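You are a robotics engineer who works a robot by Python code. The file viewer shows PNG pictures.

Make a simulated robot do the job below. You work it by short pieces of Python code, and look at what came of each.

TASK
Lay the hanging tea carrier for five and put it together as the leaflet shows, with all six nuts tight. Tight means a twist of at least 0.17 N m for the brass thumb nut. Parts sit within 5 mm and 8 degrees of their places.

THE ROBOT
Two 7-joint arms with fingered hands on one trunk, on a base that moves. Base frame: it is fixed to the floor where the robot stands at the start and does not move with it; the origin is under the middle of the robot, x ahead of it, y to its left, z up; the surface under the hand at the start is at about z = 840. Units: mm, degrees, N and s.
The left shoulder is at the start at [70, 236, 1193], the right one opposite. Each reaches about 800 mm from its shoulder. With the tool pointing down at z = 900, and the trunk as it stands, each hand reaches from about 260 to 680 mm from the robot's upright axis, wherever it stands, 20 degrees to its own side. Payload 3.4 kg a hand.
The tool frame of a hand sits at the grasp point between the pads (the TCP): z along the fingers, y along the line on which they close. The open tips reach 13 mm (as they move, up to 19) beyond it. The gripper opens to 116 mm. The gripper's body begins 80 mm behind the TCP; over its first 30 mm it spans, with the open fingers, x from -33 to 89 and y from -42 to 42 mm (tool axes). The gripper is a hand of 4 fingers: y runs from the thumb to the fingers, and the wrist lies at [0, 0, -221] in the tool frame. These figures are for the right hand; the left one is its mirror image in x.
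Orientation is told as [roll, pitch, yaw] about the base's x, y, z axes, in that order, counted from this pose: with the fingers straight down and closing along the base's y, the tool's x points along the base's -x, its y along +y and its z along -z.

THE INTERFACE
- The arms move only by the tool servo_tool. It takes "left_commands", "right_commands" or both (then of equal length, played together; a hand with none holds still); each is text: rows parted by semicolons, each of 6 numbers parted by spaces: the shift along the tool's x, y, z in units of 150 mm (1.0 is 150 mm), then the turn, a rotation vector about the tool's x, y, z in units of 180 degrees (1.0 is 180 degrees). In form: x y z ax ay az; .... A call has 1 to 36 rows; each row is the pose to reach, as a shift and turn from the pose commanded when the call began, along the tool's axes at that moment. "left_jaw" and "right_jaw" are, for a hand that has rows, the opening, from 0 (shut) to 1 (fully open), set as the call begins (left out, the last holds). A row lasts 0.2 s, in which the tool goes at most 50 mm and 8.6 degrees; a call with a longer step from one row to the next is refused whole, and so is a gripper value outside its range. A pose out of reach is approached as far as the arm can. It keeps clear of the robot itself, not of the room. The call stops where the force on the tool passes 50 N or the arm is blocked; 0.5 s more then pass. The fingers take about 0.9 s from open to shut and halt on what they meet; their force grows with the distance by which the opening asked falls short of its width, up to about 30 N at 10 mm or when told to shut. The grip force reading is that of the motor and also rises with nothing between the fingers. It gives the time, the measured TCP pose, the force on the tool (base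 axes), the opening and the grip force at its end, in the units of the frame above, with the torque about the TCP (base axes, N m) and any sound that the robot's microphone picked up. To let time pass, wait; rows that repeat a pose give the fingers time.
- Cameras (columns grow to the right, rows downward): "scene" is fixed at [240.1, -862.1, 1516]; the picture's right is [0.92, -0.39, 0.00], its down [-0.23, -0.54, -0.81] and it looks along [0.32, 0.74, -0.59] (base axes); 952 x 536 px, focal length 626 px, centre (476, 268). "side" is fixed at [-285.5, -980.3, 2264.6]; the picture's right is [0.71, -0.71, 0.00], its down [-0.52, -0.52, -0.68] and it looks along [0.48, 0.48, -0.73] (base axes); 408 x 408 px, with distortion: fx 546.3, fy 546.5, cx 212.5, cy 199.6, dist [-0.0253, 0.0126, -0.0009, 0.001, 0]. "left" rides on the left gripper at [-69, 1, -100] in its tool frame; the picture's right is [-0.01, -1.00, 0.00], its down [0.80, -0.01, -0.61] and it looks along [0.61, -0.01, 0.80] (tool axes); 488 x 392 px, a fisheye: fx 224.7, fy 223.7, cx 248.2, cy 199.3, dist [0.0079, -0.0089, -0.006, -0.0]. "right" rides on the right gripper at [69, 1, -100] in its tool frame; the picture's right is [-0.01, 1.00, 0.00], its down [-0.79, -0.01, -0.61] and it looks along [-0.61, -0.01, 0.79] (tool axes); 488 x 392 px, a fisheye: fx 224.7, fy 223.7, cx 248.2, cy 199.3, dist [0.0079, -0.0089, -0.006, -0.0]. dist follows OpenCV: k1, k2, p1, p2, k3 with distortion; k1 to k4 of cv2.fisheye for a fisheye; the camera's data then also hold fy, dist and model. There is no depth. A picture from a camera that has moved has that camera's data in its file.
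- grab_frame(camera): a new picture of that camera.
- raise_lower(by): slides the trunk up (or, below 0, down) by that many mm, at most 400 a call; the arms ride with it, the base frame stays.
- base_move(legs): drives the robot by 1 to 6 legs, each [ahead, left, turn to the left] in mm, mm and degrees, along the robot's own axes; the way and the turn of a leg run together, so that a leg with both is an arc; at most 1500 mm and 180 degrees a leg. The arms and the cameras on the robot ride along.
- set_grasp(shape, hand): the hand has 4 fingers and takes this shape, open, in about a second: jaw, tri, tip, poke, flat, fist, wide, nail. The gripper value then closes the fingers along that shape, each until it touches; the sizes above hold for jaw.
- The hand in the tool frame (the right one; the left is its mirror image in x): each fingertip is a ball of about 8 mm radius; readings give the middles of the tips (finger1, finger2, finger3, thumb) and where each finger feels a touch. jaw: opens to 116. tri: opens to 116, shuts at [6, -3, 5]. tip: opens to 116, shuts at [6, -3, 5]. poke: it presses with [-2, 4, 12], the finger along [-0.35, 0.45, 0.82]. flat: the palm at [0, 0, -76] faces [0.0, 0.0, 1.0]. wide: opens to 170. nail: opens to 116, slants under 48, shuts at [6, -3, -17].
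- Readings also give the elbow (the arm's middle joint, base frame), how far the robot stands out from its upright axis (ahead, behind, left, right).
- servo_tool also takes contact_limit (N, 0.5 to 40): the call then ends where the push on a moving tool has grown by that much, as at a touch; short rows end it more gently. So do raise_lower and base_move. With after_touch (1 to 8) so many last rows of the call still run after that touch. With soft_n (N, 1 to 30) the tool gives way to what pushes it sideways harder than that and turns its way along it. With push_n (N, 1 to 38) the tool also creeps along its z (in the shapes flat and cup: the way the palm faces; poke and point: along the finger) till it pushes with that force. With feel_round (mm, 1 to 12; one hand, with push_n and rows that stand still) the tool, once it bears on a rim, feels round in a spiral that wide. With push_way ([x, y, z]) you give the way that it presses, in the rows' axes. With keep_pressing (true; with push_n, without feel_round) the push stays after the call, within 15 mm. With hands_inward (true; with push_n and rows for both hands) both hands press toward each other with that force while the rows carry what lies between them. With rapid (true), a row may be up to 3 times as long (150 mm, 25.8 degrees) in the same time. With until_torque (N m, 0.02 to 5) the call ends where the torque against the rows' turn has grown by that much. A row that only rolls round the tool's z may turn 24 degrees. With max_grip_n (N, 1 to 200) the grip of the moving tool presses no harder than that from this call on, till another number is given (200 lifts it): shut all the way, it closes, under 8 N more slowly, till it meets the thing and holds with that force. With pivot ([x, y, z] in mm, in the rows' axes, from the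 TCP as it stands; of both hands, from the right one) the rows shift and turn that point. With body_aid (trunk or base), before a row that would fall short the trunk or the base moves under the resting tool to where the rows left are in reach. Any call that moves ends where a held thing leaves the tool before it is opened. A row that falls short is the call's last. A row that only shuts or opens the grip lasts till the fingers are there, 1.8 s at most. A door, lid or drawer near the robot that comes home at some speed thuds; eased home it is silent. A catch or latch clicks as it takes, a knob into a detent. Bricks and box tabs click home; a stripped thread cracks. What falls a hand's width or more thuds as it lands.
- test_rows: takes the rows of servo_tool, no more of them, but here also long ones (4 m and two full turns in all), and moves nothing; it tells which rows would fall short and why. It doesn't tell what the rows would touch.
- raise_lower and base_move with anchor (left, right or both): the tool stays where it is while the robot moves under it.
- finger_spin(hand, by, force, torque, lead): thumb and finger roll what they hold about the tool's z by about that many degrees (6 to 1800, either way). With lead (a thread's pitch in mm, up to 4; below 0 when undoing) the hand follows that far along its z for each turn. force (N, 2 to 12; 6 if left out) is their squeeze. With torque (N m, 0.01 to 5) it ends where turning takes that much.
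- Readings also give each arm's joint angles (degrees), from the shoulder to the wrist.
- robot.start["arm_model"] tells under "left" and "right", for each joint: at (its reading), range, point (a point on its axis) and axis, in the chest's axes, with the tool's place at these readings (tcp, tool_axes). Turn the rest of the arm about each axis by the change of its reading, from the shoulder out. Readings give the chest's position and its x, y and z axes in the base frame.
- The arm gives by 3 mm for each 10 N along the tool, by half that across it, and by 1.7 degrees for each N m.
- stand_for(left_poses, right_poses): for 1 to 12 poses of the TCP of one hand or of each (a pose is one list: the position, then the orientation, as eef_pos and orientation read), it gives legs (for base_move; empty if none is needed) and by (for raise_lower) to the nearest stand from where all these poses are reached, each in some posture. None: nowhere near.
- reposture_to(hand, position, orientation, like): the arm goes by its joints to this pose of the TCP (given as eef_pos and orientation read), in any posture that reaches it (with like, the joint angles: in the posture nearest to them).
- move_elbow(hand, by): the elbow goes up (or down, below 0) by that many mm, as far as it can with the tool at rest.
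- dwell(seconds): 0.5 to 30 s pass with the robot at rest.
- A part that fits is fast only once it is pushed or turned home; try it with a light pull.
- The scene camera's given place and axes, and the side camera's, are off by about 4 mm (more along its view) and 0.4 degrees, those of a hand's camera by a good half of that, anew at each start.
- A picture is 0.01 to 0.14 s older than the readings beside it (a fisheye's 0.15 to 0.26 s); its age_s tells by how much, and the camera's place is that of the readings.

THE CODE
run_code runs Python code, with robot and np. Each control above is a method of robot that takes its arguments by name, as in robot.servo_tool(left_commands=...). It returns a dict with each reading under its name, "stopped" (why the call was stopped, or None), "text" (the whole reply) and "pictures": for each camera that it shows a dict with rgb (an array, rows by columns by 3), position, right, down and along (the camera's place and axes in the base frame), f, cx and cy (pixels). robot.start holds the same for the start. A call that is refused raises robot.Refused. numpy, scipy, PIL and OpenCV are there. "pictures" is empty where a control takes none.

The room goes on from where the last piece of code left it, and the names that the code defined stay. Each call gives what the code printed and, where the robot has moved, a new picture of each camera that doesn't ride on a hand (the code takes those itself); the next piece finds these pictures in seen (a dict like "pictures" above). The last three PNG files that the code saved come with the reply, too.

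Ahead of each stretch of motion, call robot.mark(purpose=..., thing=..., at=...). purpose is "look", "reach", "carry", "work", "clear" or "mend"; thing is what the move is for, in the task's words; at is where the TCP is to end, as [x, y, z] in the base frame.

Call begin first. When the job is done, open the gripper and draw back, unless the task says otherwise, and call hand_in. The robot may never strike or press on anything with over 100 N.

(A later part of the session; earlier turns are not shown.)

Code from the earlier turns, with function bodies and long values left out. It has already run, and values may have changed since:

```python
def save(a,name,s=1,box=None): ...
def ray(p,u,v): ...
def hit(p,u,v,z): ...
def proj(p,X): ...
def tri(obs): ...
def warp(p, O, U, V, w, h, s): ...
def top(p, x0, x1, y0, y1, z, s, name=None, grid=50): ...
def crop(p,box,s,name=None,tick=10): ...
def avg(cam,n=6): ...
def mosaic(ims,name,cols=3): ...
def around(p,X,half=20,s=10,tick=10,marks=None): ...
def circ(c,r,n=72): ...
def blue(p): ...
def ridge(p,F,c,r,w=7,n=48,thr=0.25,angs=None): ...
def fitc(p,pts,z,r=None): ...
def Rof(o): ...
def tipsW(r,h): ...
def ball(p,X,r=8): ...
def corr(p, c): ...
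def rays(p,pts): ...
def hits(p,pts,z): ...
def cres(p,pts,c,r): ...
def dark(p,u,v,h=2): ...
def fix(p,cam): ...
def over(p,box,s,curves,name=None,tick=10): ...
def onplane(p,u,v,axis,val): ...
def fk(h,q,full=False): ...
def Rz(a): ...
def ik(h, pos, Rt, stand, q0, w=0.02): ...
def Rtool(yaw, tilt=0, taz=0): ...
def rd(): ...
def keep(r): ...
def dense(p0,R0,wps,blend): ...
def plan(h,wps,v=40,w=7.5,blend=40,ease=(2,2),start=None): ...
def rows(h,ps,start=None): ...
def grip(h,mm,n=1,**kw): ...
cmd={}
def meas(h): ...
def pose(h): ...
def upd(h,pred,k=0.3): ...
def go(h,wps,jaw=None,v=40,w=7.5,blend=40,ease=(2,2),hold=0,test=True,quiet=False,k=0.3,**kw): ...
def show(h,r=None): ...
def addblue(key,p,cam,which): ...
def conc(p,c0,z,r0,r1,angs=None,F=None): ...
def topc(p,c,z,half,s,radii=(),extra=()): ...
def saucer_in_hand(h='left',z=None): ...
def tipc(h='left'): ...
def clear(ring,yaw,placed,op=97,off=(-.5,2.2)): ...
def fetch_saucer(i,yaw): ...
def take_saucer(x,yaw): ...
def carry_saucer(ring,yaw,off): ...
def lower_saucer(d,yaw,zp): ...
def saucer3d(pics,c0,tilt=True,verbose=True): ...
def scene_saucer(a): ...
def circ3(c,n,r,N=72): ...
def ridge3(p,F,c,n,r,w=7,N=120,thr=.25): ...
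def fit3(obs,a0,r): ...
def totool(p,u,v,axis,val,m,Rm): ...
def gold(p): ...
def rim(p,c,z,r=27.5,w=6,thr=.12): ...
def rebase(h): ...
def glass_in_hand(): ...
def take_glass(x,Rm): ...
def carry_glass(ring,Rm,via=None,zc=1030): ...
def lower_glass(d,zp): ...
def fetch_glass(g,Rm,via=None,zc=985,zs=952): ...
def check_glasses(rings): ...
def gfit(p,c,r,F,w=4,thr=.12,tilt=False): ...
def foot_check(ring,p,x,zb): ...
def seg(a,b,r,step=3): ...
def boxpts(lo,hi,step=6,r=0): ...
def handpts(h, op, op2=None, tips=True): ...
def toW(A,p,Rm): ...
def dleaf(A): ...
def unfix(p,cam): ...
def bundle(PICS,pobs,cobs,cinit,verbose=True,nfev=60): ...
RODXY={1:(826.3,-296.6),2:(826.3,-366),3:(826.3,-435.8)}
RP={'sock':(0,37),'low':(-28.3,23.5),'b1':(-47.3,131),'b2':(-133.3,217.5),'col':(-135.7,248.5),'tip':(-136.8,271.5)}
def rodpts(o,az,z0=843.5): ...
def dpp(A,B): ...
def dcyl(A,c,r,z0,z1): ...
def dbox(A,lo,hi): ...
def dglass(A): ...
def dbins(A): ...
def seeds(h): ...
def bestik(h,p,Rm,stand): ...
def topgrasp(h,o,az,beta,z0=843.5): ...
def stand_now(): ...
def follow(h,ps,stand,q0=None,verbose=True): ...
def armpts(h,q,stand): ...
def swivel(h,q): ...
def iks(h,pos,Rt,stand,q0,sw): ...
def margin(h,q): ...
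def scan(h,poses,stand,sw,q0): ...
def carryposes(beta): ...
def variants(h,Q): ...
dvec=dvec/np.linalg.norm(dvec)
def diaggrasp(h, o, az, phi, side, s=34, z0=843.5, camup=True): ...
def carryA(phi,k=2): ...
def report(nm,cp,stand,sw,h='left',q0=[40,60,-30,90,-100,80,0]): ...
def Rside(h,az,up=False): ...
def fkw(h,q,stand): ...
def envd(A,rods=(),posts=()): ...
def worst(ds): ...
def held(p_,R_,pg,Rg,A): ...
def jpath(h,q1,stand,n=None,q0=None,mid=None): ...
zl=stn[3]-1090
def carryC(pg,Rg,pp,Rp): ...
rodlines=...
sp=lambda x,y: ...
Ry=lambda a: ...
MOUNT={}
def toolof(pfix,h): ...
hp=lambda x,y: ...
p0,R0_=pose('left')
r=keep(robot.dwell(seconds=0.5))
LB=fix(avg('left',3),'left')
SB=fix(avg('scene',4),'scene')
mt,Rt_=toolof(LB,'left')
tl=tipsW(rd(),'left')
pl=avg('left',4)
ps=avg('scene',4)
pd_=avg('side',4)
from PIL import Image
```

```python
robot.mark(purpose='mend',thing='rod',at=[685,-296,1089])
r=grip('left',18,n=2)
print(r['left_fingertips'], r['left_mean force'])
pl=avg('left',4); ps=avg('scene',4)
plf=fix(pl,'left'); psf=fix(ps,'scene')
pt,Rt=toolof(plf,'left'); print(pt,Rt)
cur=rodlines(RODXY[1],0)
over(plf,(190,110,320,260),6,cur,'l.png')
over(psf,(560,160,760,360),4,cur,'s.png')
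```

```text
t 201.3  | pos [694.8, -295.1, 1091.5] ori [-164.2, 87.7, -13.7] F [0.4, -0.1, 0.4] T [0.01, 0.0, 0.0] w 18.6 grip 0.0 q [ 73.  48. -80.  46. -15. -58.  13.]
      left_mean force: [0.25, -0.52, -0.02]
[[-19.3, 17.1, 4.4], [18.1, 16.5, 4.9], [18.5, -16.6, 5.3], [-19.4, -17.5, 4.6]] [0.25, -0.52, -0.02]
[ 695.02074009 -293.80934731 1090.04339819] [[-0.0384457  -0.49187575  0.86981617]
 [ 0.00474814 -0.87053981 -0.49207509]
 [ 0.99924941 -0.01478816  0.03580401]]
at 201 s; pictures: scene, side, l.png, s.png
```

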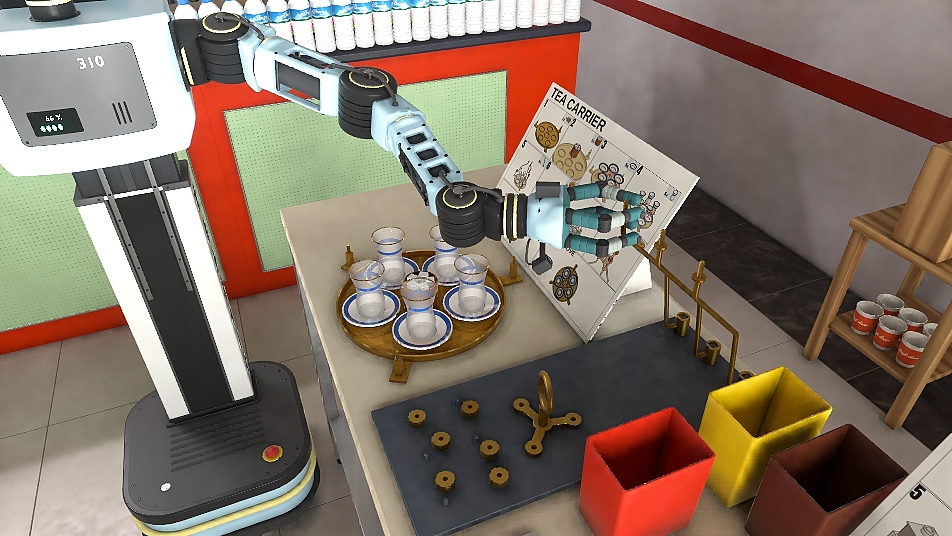

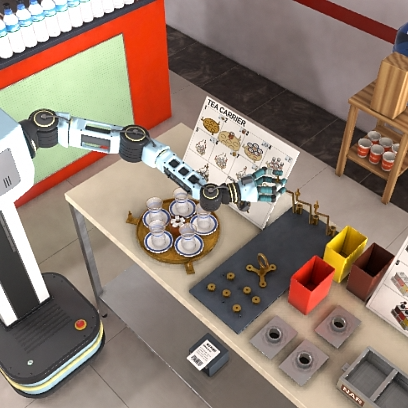

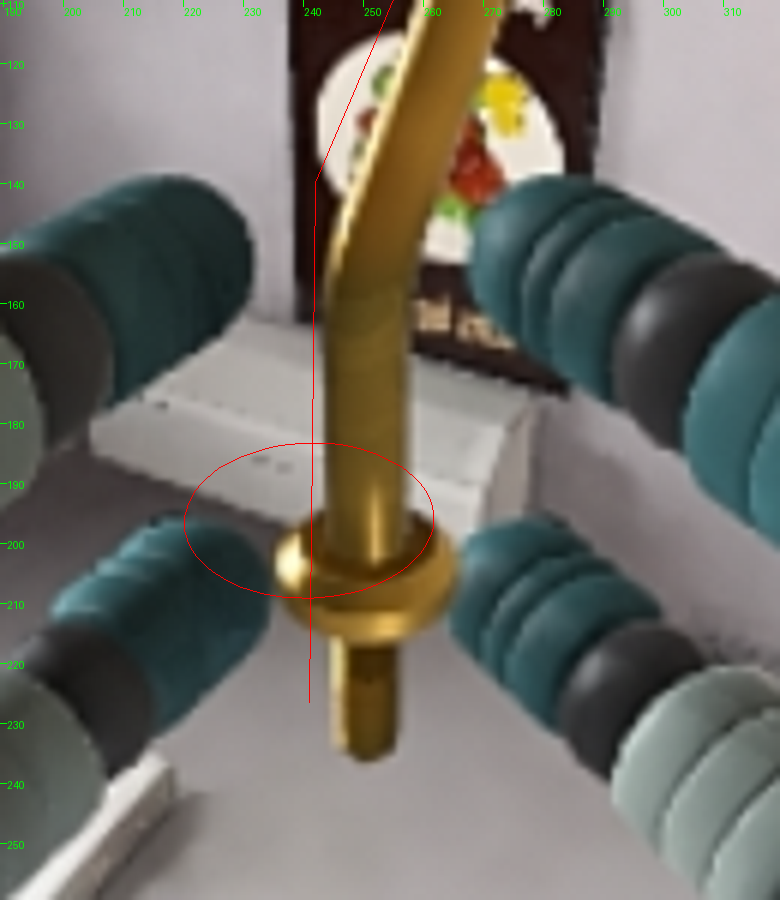

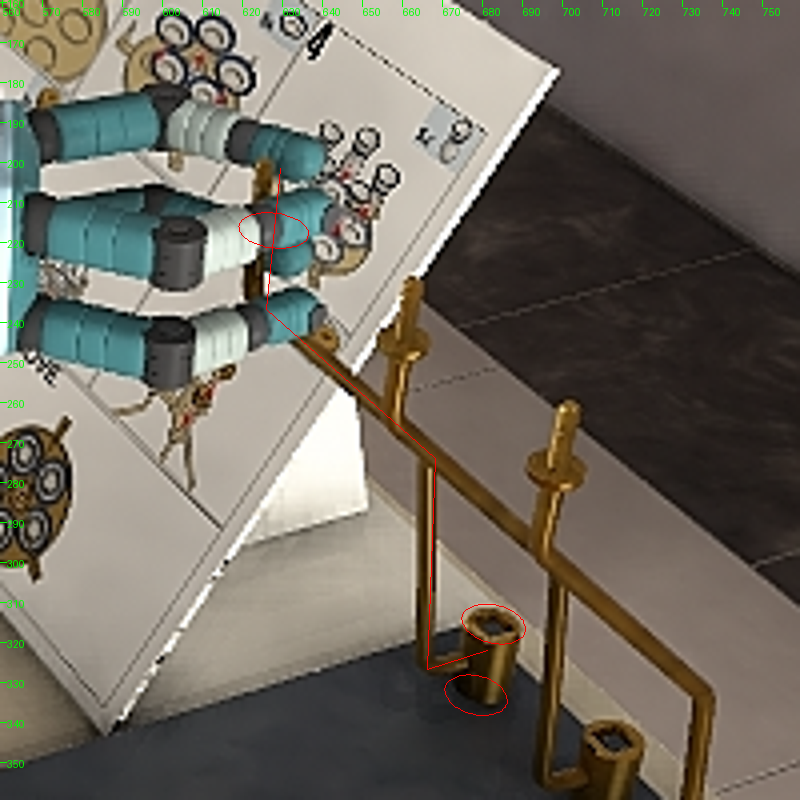

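```python
over(psf,(605,185,655,255),12,[],'s.png')
over(plf,(220,135,280,245),8,[],'l.png')
```

```text
at 201 s; pictures: s.png, l.png
```

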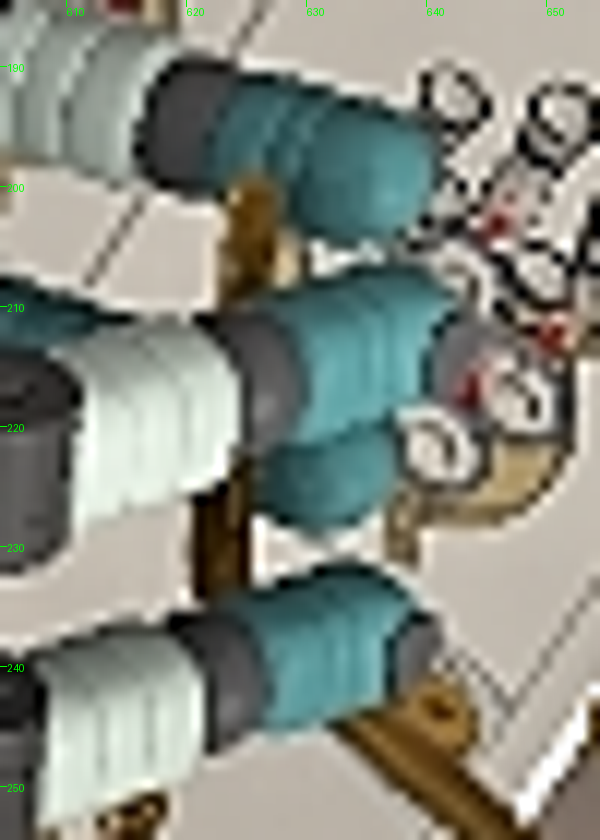

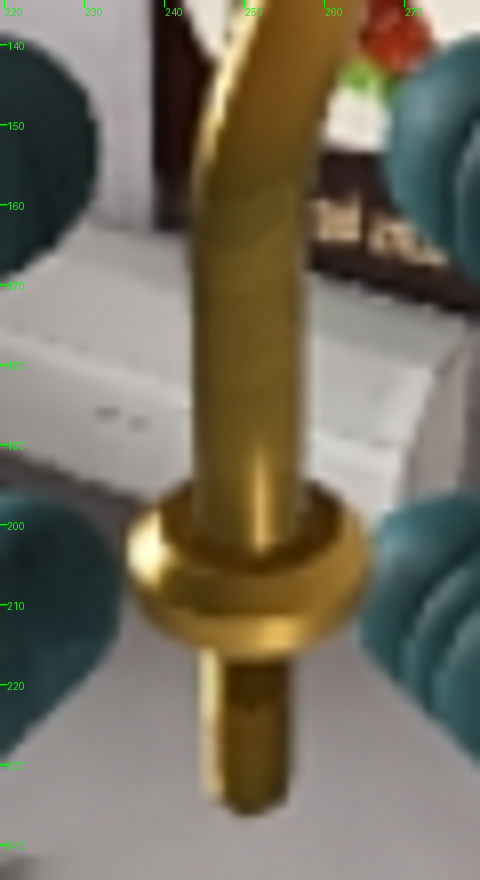

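```python
Xt,e=tri([(plf,250.3,233.0),(psf,625.6,200.0)]); print(Xt,e,Rt.T@(Xt-pt))
Xb,e=tri([(plf,250.5,157.0),(psf,622.5,237.0)]); print(Xb,e,Rt.T@(Xb-pt))
T=np.array(rd()['left_fingertips'])@Rt.T+pt
print(np.round(proj(plf,T),1)); print(np.round(proj(psf,T),1))
over(psf,(605,185,655,255),12,[t[None] for t in T]+[np.array([Xt,Xb])],'s.png')
over(plf,(200,125,300,245),8,[t[None] for t in T]+[np.array([Xt,Xb])],'l.png')
```

```text
[ 687.76288871 -289.64262299 1114.66687184] [0.5, 0.5] [24.90380888 -0.42147412 -7.48171874]
[ 688.43023213 -291.92913099 1063.17524725] [3.6, 3.6] [-26.58567976   2.00223831  -7.61972552]
[[216.2 153.3]
 [221.7 209.4]
 [276.6 209.7]
 [284.5 153.5]]
[[632.4 236.4]
 [635.9 211.5]
 [634.  197.9]
 [630.3 222.1]]
at 201 s; pictures: s.png, l.png
```

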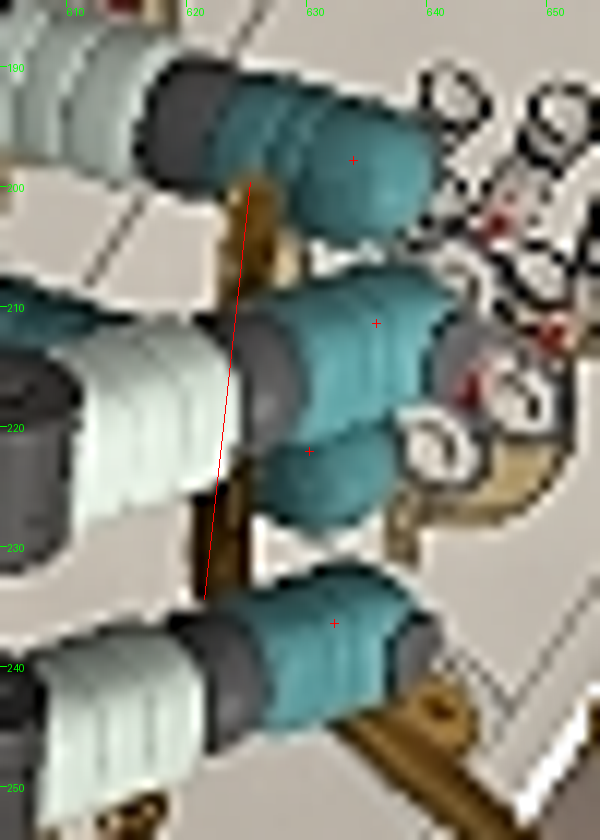

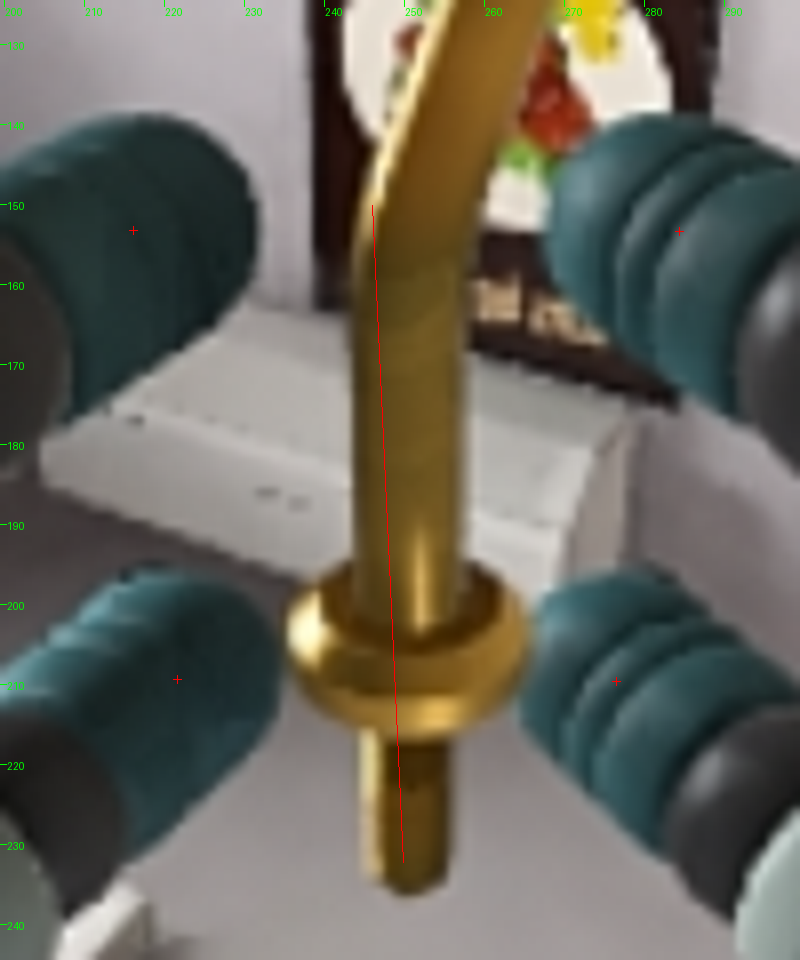

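```python
cmd['left']=(np.array([694.9,-294.6,1090.8]),Rt.copy())
p0,R0=pose('left')
r=go('left',[(p0+R0@[0,-0.4,-13],None)],jaw=14,v=8,ease=(1,1),k=0)
print(r['left_fingertips'])
pl=avg('left',4); ps=avg('scene',4); plf=fix(pl,'left'); psf=fix(ps,'scene'); pt,Rt=toolof(plf,'left'); print(pt)
T=np.array(rd()['left_fingertips'])@Rt.T+pt
over(psf,(600,185,650,255),12,[t[None] for t in T]+[np.array([Xt,Xb])],'s.png')
over(plf,(200,115,300,235),8,[t[None] for t in T]+[Xt[None]],'l.png')
print(Rt.T@(Xt-pt))
```

```text
t 202.3  | pos [673.7, -288.2, 1090.2] ori [-164.2, 87.7, -13.7] F [0.5, -0.1, 0.3] T [-0.03, 0.01, 0.0] w 13.5 grip 0.0 q [ 72.  51. -80.  55. -14. -64.  12.]
[[-18.4, 14.9, 5.0], [19.3, 15.2, 4.6], [19.2, -14.6, 4.5], [-18.7, -14.9, 5.1]]
[ 674.64258318 -287.26033114 1088.5992846 ]
[25.5435637  -4.7227677  13.51142684]
at 202 s; pictures: scene, side, s.png, l.png
```

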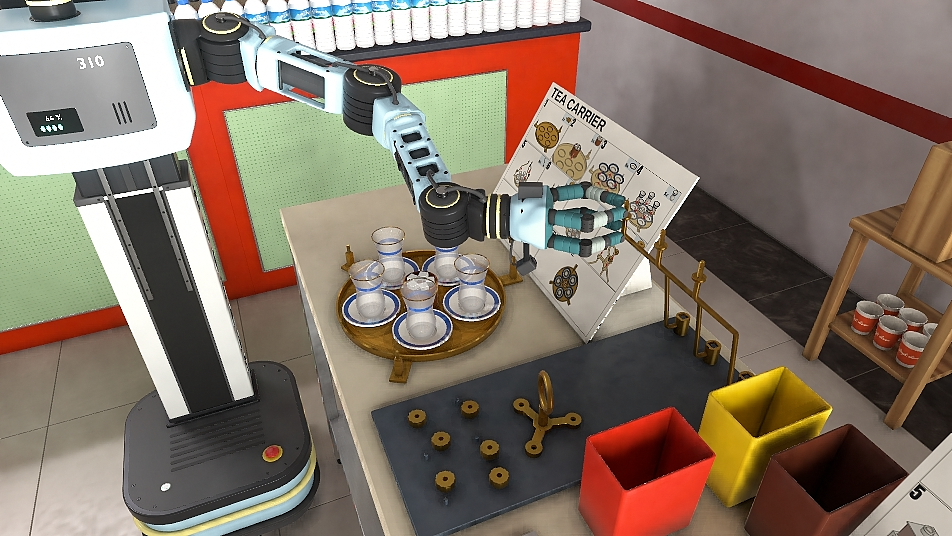

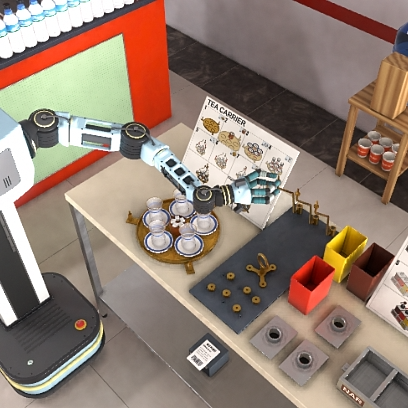

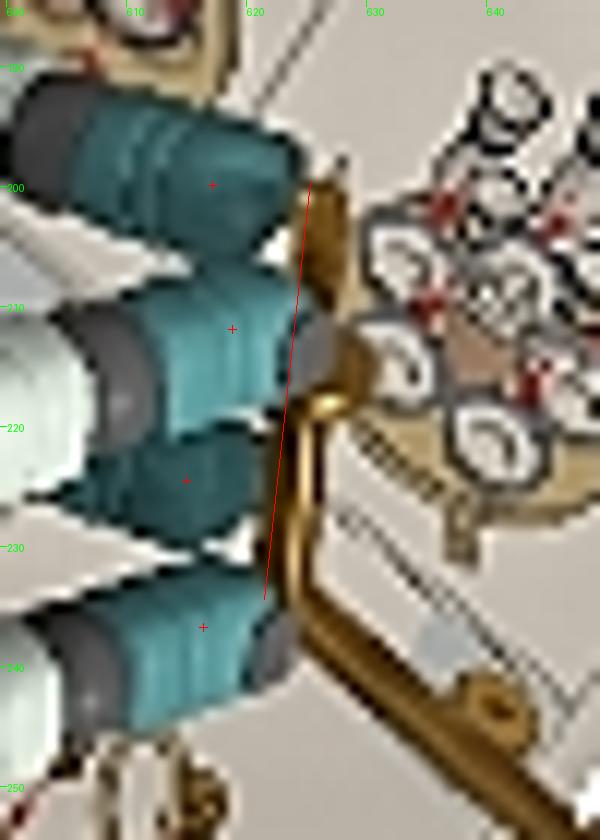

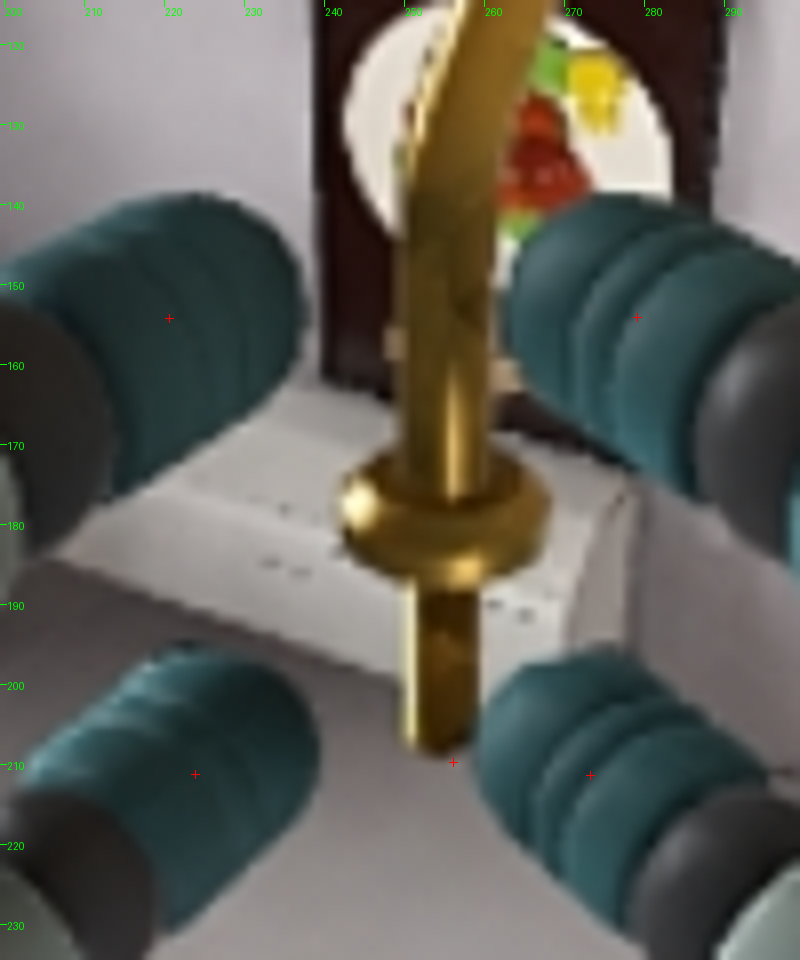

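```python
Xt,e=tri([(plf,254.5,206.4),(psf,626.2,200.3)]); print(Xt,e,Rt.T@(Xt-pt))
Xc,e=tri([(plf,255.0,179.0),(psf,625.0,215.8)]); print(Xc,e,Rt.T@(Xc-pt))
Xb,e=tri([(plf,255.5,138.0),(psf,623.3,236.0)]); print(Xb,e,Rt.T@(Xb-pt))
```

```text
[ 688.65532118 -291.04239562 1113.72200483] [0.7, 0.7] [24.55829511 -3.92854955 14.94217355]
[ 689.28369572 -291.81683368 1091.80816788] [0.2, 0.2] [ 2.63243545 -3.26201474 15.09471323]
[ 689.47083051 -293.23272459 1063.7333187 ] [2.2, 2.2] [-25.43692665  -1.7356502   14.96037911]
at 202 s; pictures: none, as the robot has not moved
```

```python
cmd['left']=(np.array([674.2,-287.8,1089.4]),Rt.copy())
p0,R0=pose('left')
r=go('left',[(p0+R0@[0,-3.2,9.5],None)],v=8,ease=(1,1),k=0)
print(r['left_fingertips'])
pl=avg('left',4); ps=avg('scene',4); plf=fix(pl,'left'); psf=fix(ps,'scene'); pt,Rt=toolof(plf,'left'); print(pt)
T=np.array(rd()['left_fingertips'])@Rt.T+pt
over(psf,(600,185,650,255),12,[t[None] for t in T]+[np.array([Xt,Xc])],'s.png')
over(plf,(200,115,300,235),8,[t[None] for t in T]+[Xt[None],Xc[None]],'l.png')
print(Rt.T@(Xt-pt),Rt.T@(Xc-pt))
```

```text
t 203.3  | pos [682.7, -290.2, 1090.6] ori [-165.0, 87.7, -14.5] F [-0.2, 0.4, -0.4] T [0.03, -0.03, 0.02] w 13.8 grip 0.0 q [ 72.  51. -80.  52. -15. -62.  12.]
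[[-18.4, 14.9, 5.0], [19.3, 15.2, 4.6], [19.2, -14.6, 4.5], [-18.7, -14.9, 5.1]]
[ 686.32504759 -289.05091201 1089.70874572]
[23.88883306  0.30205095  3.90707248] [1.96151298 0.92841263 4.0127312 ]
at 203 s; pictures: scene, side, s.png, l.png
```

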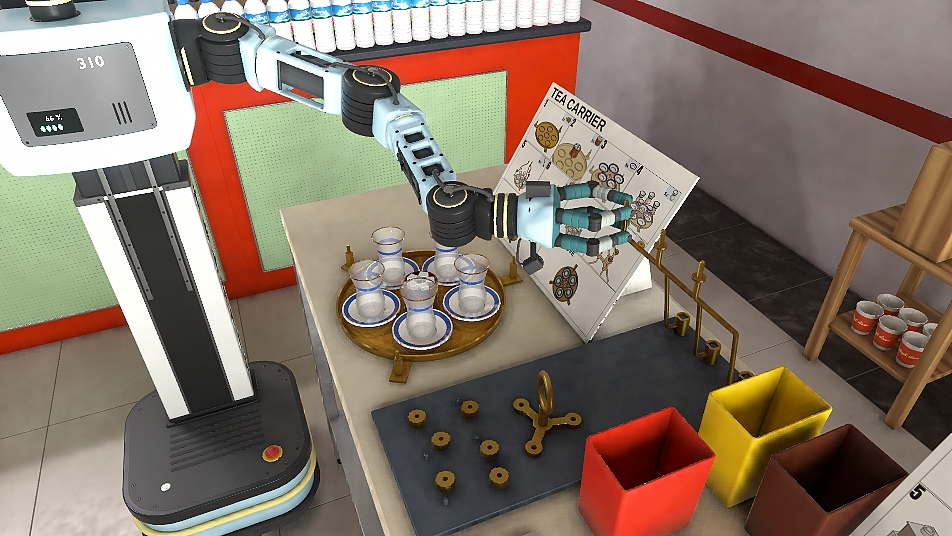

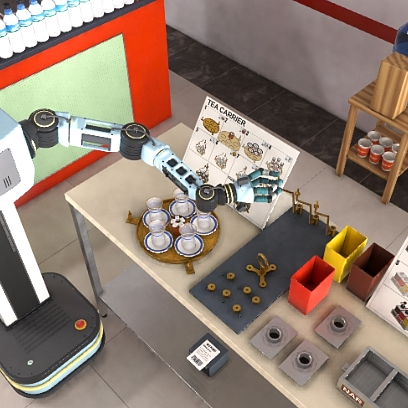

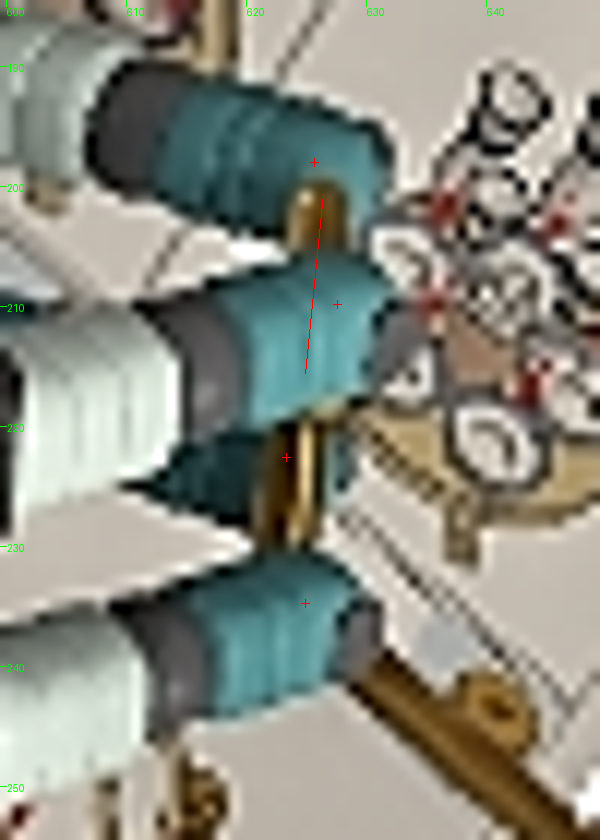

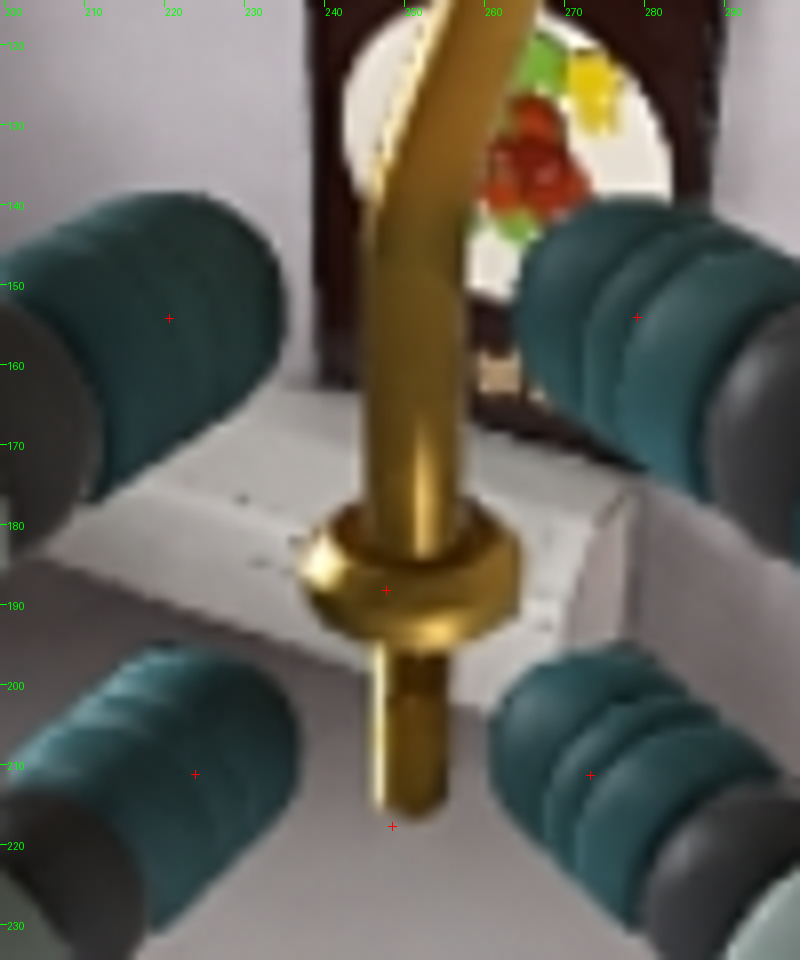

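```python
robot.mark(purpose='reach',thing='rod',at=[684,-290,1090])
r=grip('left',0,n=1,max_grip_n=7)
print(r['left_fingertips'],r['left_mean force'])
print([l for l in r['text'].split('\n') if 'touch' in l])
pl=avg('left',4); ps=avg('scene',4); plf=fix(pl,'left'); psf=fix(ps,'scene'); pt,Rt=toolof(plf,'left'); print(pt)
T=np.array(rd()['left_fingertips'])@Rt.T+pt
over(psf,(600,185,650,255),12,[t[None] for t in T]+[np.array([Xt,Xc])],'s.png')
over(plf,(200,115,300,235),8,[t[None] for t in T]+[Xt[None],Xc[None]],'l.png')
```

```text
t 204.4  | pos [682.8, -290.2, 1090.3] ori [-164.6, 87.7, -14.1] F [-0.3, -0.8, 0.4] T [0.0, 0.0, -0.02] w 2.6 grip 7.2 q [ 72.  51. -80.  52. -15. -62.  12.]
      left_mean force: [-0.17, -0.32, -0.16] / left_touch: [[-18.5, 4.2, 4.3], [18.8, 2.5, 5.5], [18.5, -1.6, 3.3], [-18.9, -3.0, 4.7]]
[[-19.2, 9.4, 5.2], [18.6, 8.8, 4.7], [19.1, -7.7, 4.6], [-19.0, -8.8, 3.6]] [-0.17, -0.32, -0.16]
['left_touch: [[-18.5, 4.2, 4.3], [18.8, 2.5, 5.5], [18.5, -1.6, 3.3], [-18.9, -3.0, 4.7]]']
[ 686.44915688 -289.06499126 1089.3713574 ]
at 204 s; pictures: scene, side, s.png, l.png
```

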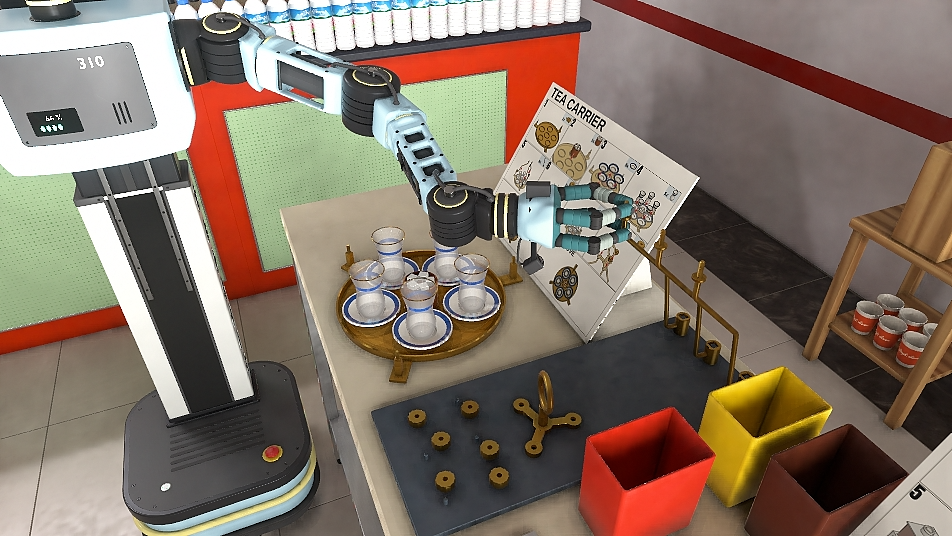

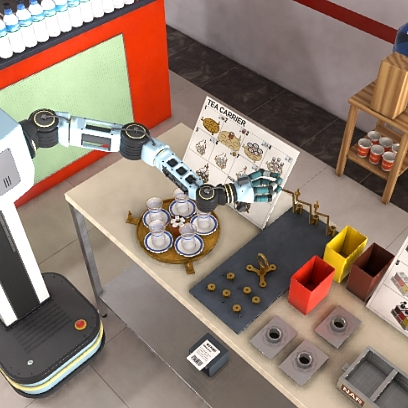

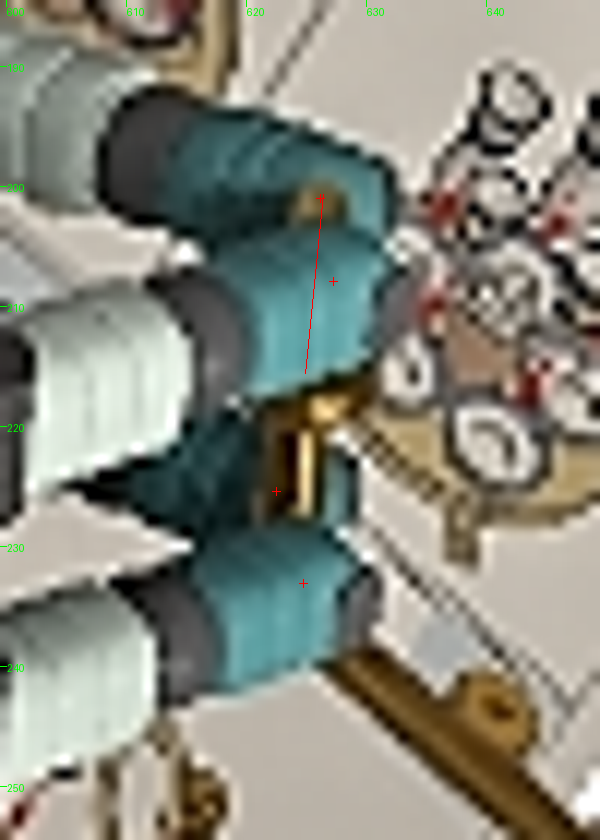

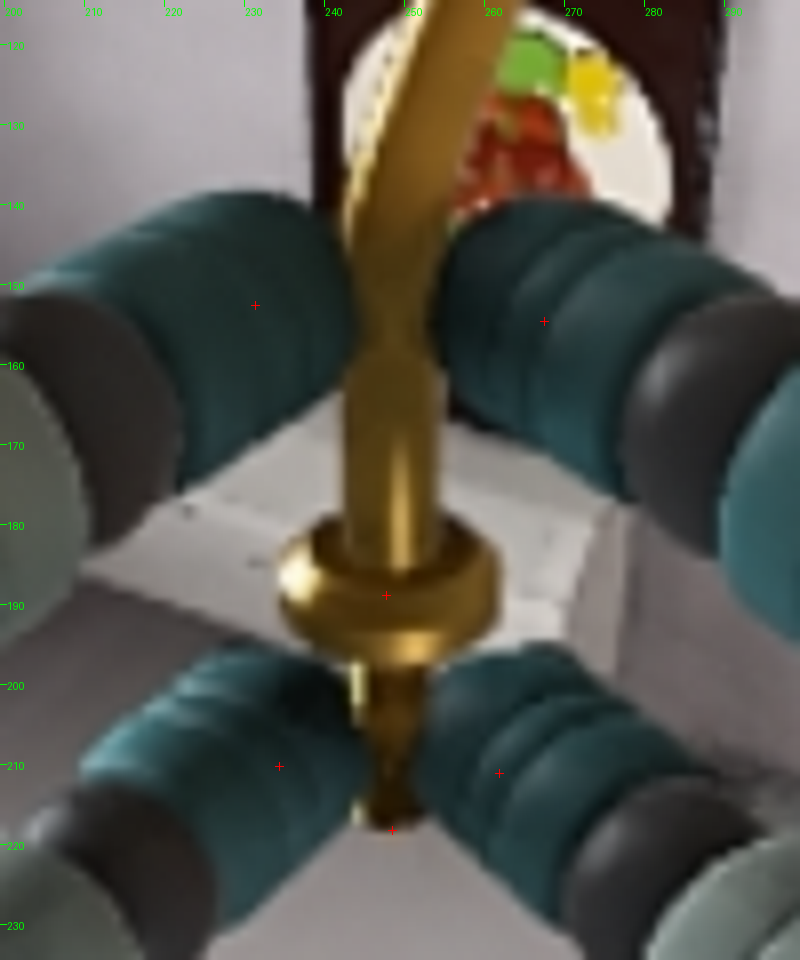

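```python
robot.mark(purpose='carry',thing='rod',at=[684,-290,1150])
def rodpic(name='l.png',box=(200,115,300,235)):
    global pl,ps,plf,psf,pt,Rt
    pl=avg('left',4); ps=avg('scene',4); plf=fix(pl,'left'); psf=fix(ps,'scene'); pt,Rt=toolof(plf,'left')
    over(plf,box,8,[],name)
p0,R0=pose('left')
r=go('left',[(p0+[0,0,10],None)],jaw=0,v=4,ease=(1,1),hold=3,k=0,max_grip_n=12,contact_limit=8)
print(r['left_fingertips'],r['left_mean force'])
rodpic()
over(psf,(600,170,720,350),5,rodlines(RODXY[1],0),'s.png')
```

```text
t 206.0  | pos [685.4, -290.4, 1099.9] ori [-164.3, 87.7, -13.8] F [0.7, -0.9, -1.3] T [0.0, 0.01, 0.04] w 4.2 grip 12.1 q [ 73.  51. -79.  53. -14. -62.  11.]
      left_mean force: [0.67, -0.04, -1.84] / left_touch: [[-19.3, 4.1, 4.5], [18.5, 2.5, 4.5], [19.0, -2.8, 5.2], [-19.3, -2.8, 3.8]]
[[-19.2, 8.6, 3.5], [18.5, 9.0, 3.0], [19.1, -8.7, 3.7], [-19.0, -7.8, 4.3]] [0.67, -0.04, -1.84]
at 206 s; pictures: scene, side, l.png, s.png
```

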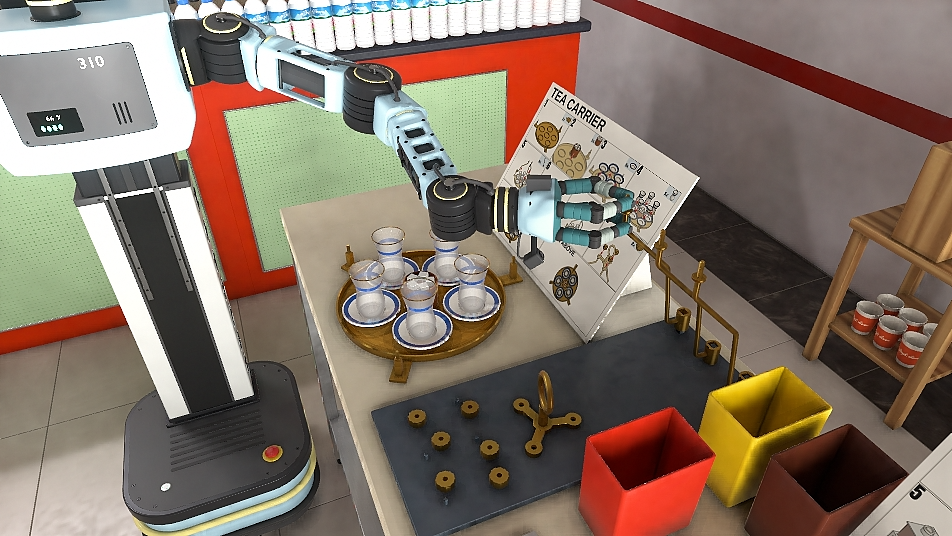

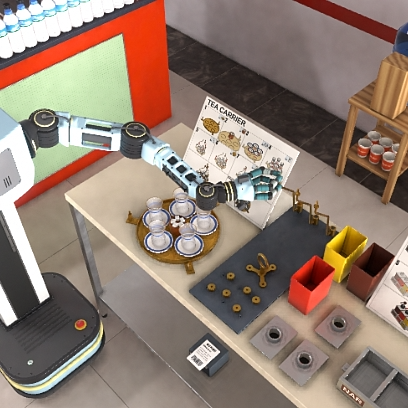

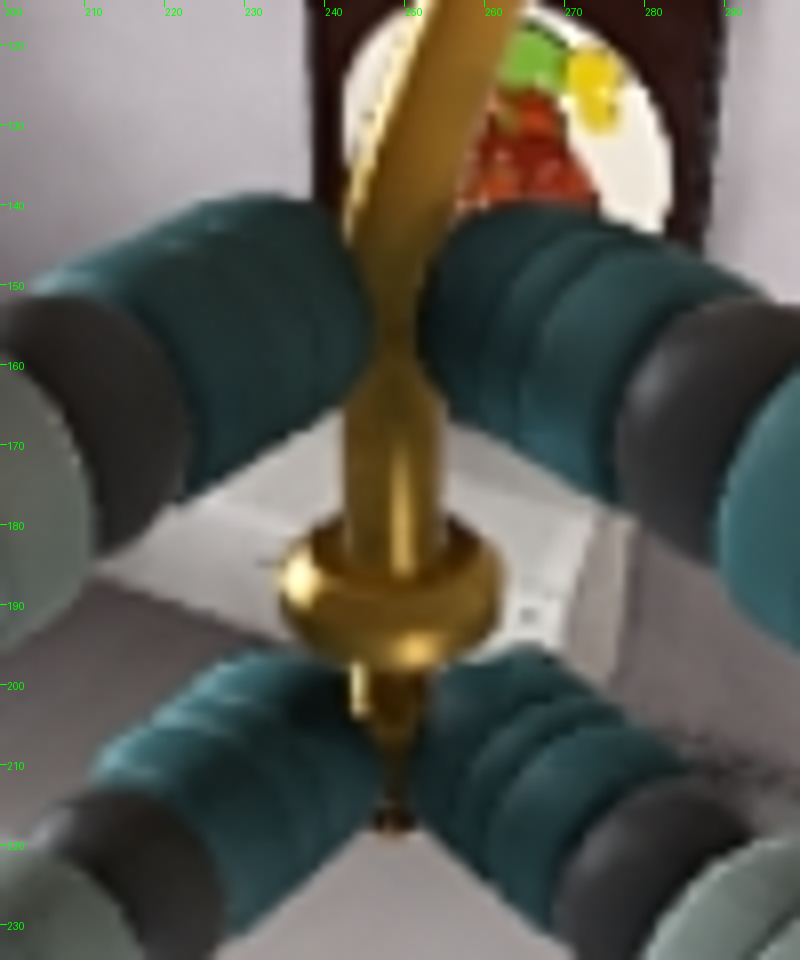

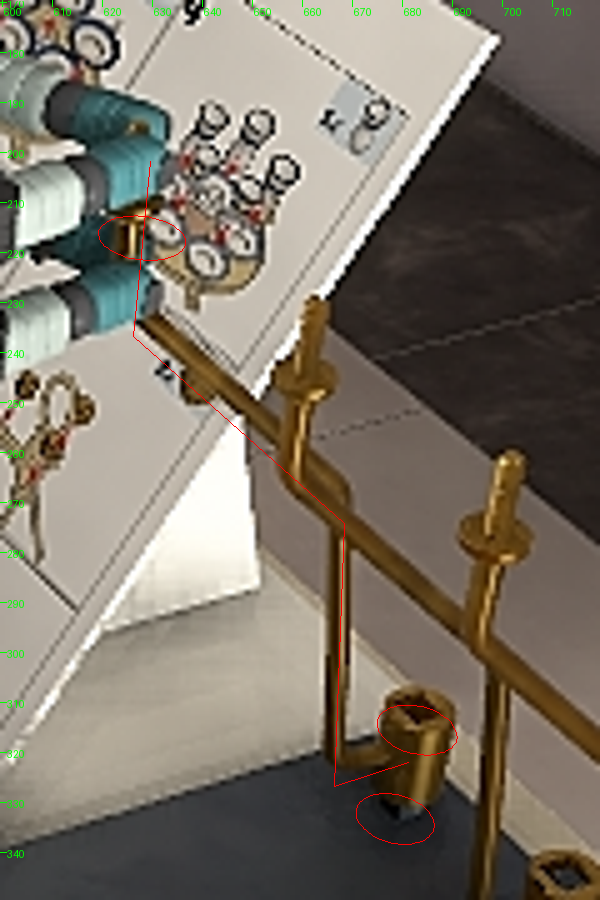

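```python
p0,R0=pose('left')
r=go('left',[(p0+[0,0,45],None)],v=6,ease=(1,1),hold=2,k=0,contact_limit=8)
print(r['left_fingertips'],r['left_mean force'])
rodpic()
over(psf,(600,140,720,350),4,rodlines(RODXY[1],0,843.5+55),'s.png')
```

```text
t 208.3 STOP:stopped in row 8 (left hand): the held thing left the tool; the commanded pose is now the measured one | pos [684.1, -290.5, 1135.9] ori [-164.3, 87.7, -13.9] F [0.6, -0.4, 0.6] T [0.01, -0.01, 0.03] w 0.0 grip 9.9 q [ 75.  53. -77.  56. -13. -63.   5.]
Traceback (most recent call last):
  File "code88", line 4, in <module>
    print(r['left_fingertips'],r['left_mean force'])
                               ~^^^^^^^^^^^^^^^^^^^
KeyError: 'left_mean force'
at 208 s; pictures: scene, side
```

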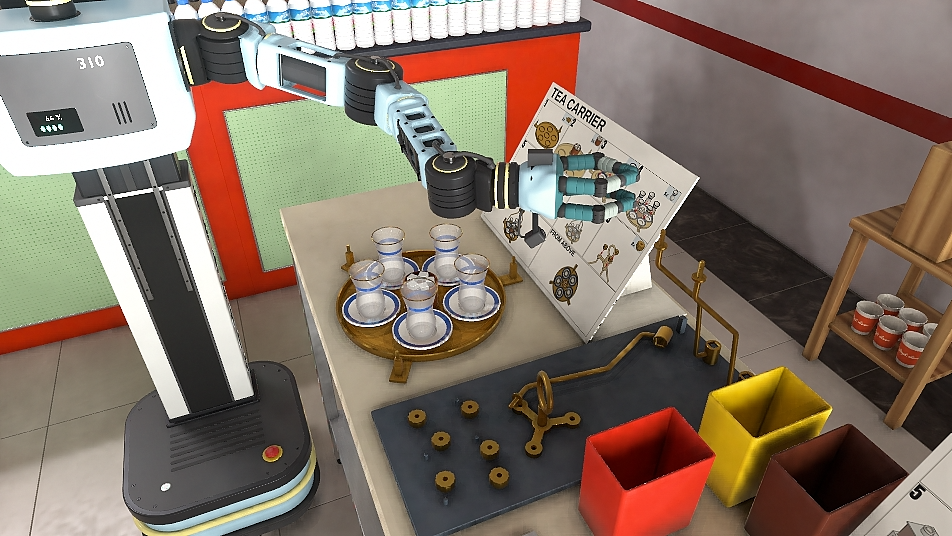

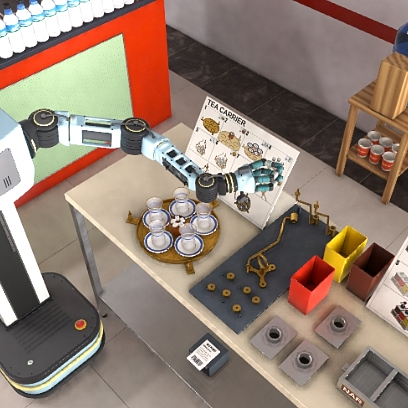

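```python
print(rd()['text'])
ps=avg('scene',8); psf=fix(ps,'scene'); pd_=avg('side',8); pdf=fix(pd_,'side')
H=[(524.9,-340.4,855.7),(577.7,-390.5,855.7),(508.2,-410.9,855.7)]
NUT={1:(384.4,-310.2),2:(455.7,-322.9),3:(401.2,-357.4),4:(453.4,-394.4),5:(385.3,-415.7),6:(447.2,-437.1)}
cur=[circ(h,4) for h in H]+[circ((*n,864),12) for n in NUT.values()]
over(psf,(490,305,710,465),6,cur,'s.png')
over(pdf,(230,190,330,290),10,cur,'d.png')
```

```text
time: 208.3
left_eef_pos: [684.1, -290.5, 1135.9]
left_orientation: [-164.3, 87.7, -13.9]
left_ft_force: [0.6, -0.4, 0.6]
left_wrist_torque: [0.01, -0.01, 0.03]
left_grip_width: 0.0
left_finger_force: 9.9
left_shape: jaw
left_fingertips: [[-19.1, 6.0, 5.7], [19.0, 5.7, 4.9], [18.8, -5.9, 4.7], [-18.7, -6.1, 5.5]]
left_joint angles: [75.4, 52.8, -77.3, 55.5, -12.6, -62.7, 5.3]
left_elbow: [472.2, 123.9, 1154.8]
right_eef_pos: [-242.9, -5.3, 1175.8]
right_orientation: [0.0, 0.1, -90.1]
right_ft_force: [0.7, -0.7, -0.2]
right_wrist_torque: [0.03, 0.02, 0.0]
right_grip_width: 22.2
right_finger_force: 0.1
right_shape: tip
right_fingertips: [[18.7, 18.9, 4.8], [-18.9, 18.7, 4.2], [-18.7, -19.4, 3.5], [18.8, -19.4, 4.8]]
right_joint angles: [-5.2, 132.6, 25.8, 111.8, -44.4, 88.2, 123.3]
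right_elbow: [-395.1, 263.6, 1387.2]
left joints allow a turn about the tool's z of: [190.0, -180.0]
trunk travel left (down, up): [-702.0, 238.0]
robot x, y, heading: [36.5, 376.5, -90.0]
stands out: [696.0, 263.0, 668.0, 506.0]
chest position: [36.2, 374.8, 1194.8]
chest axes: [[0.0007, -1.0, -0.0026], [1.0, 0.0007, -0.0006], [0.0006, -0.0026, 1.0]]
stops so far: 1
stopped in row 8 (left hand): the held thing left the tool; the commanded pose is now the measured one
at 208 s; pictures: s.png, d.png
```

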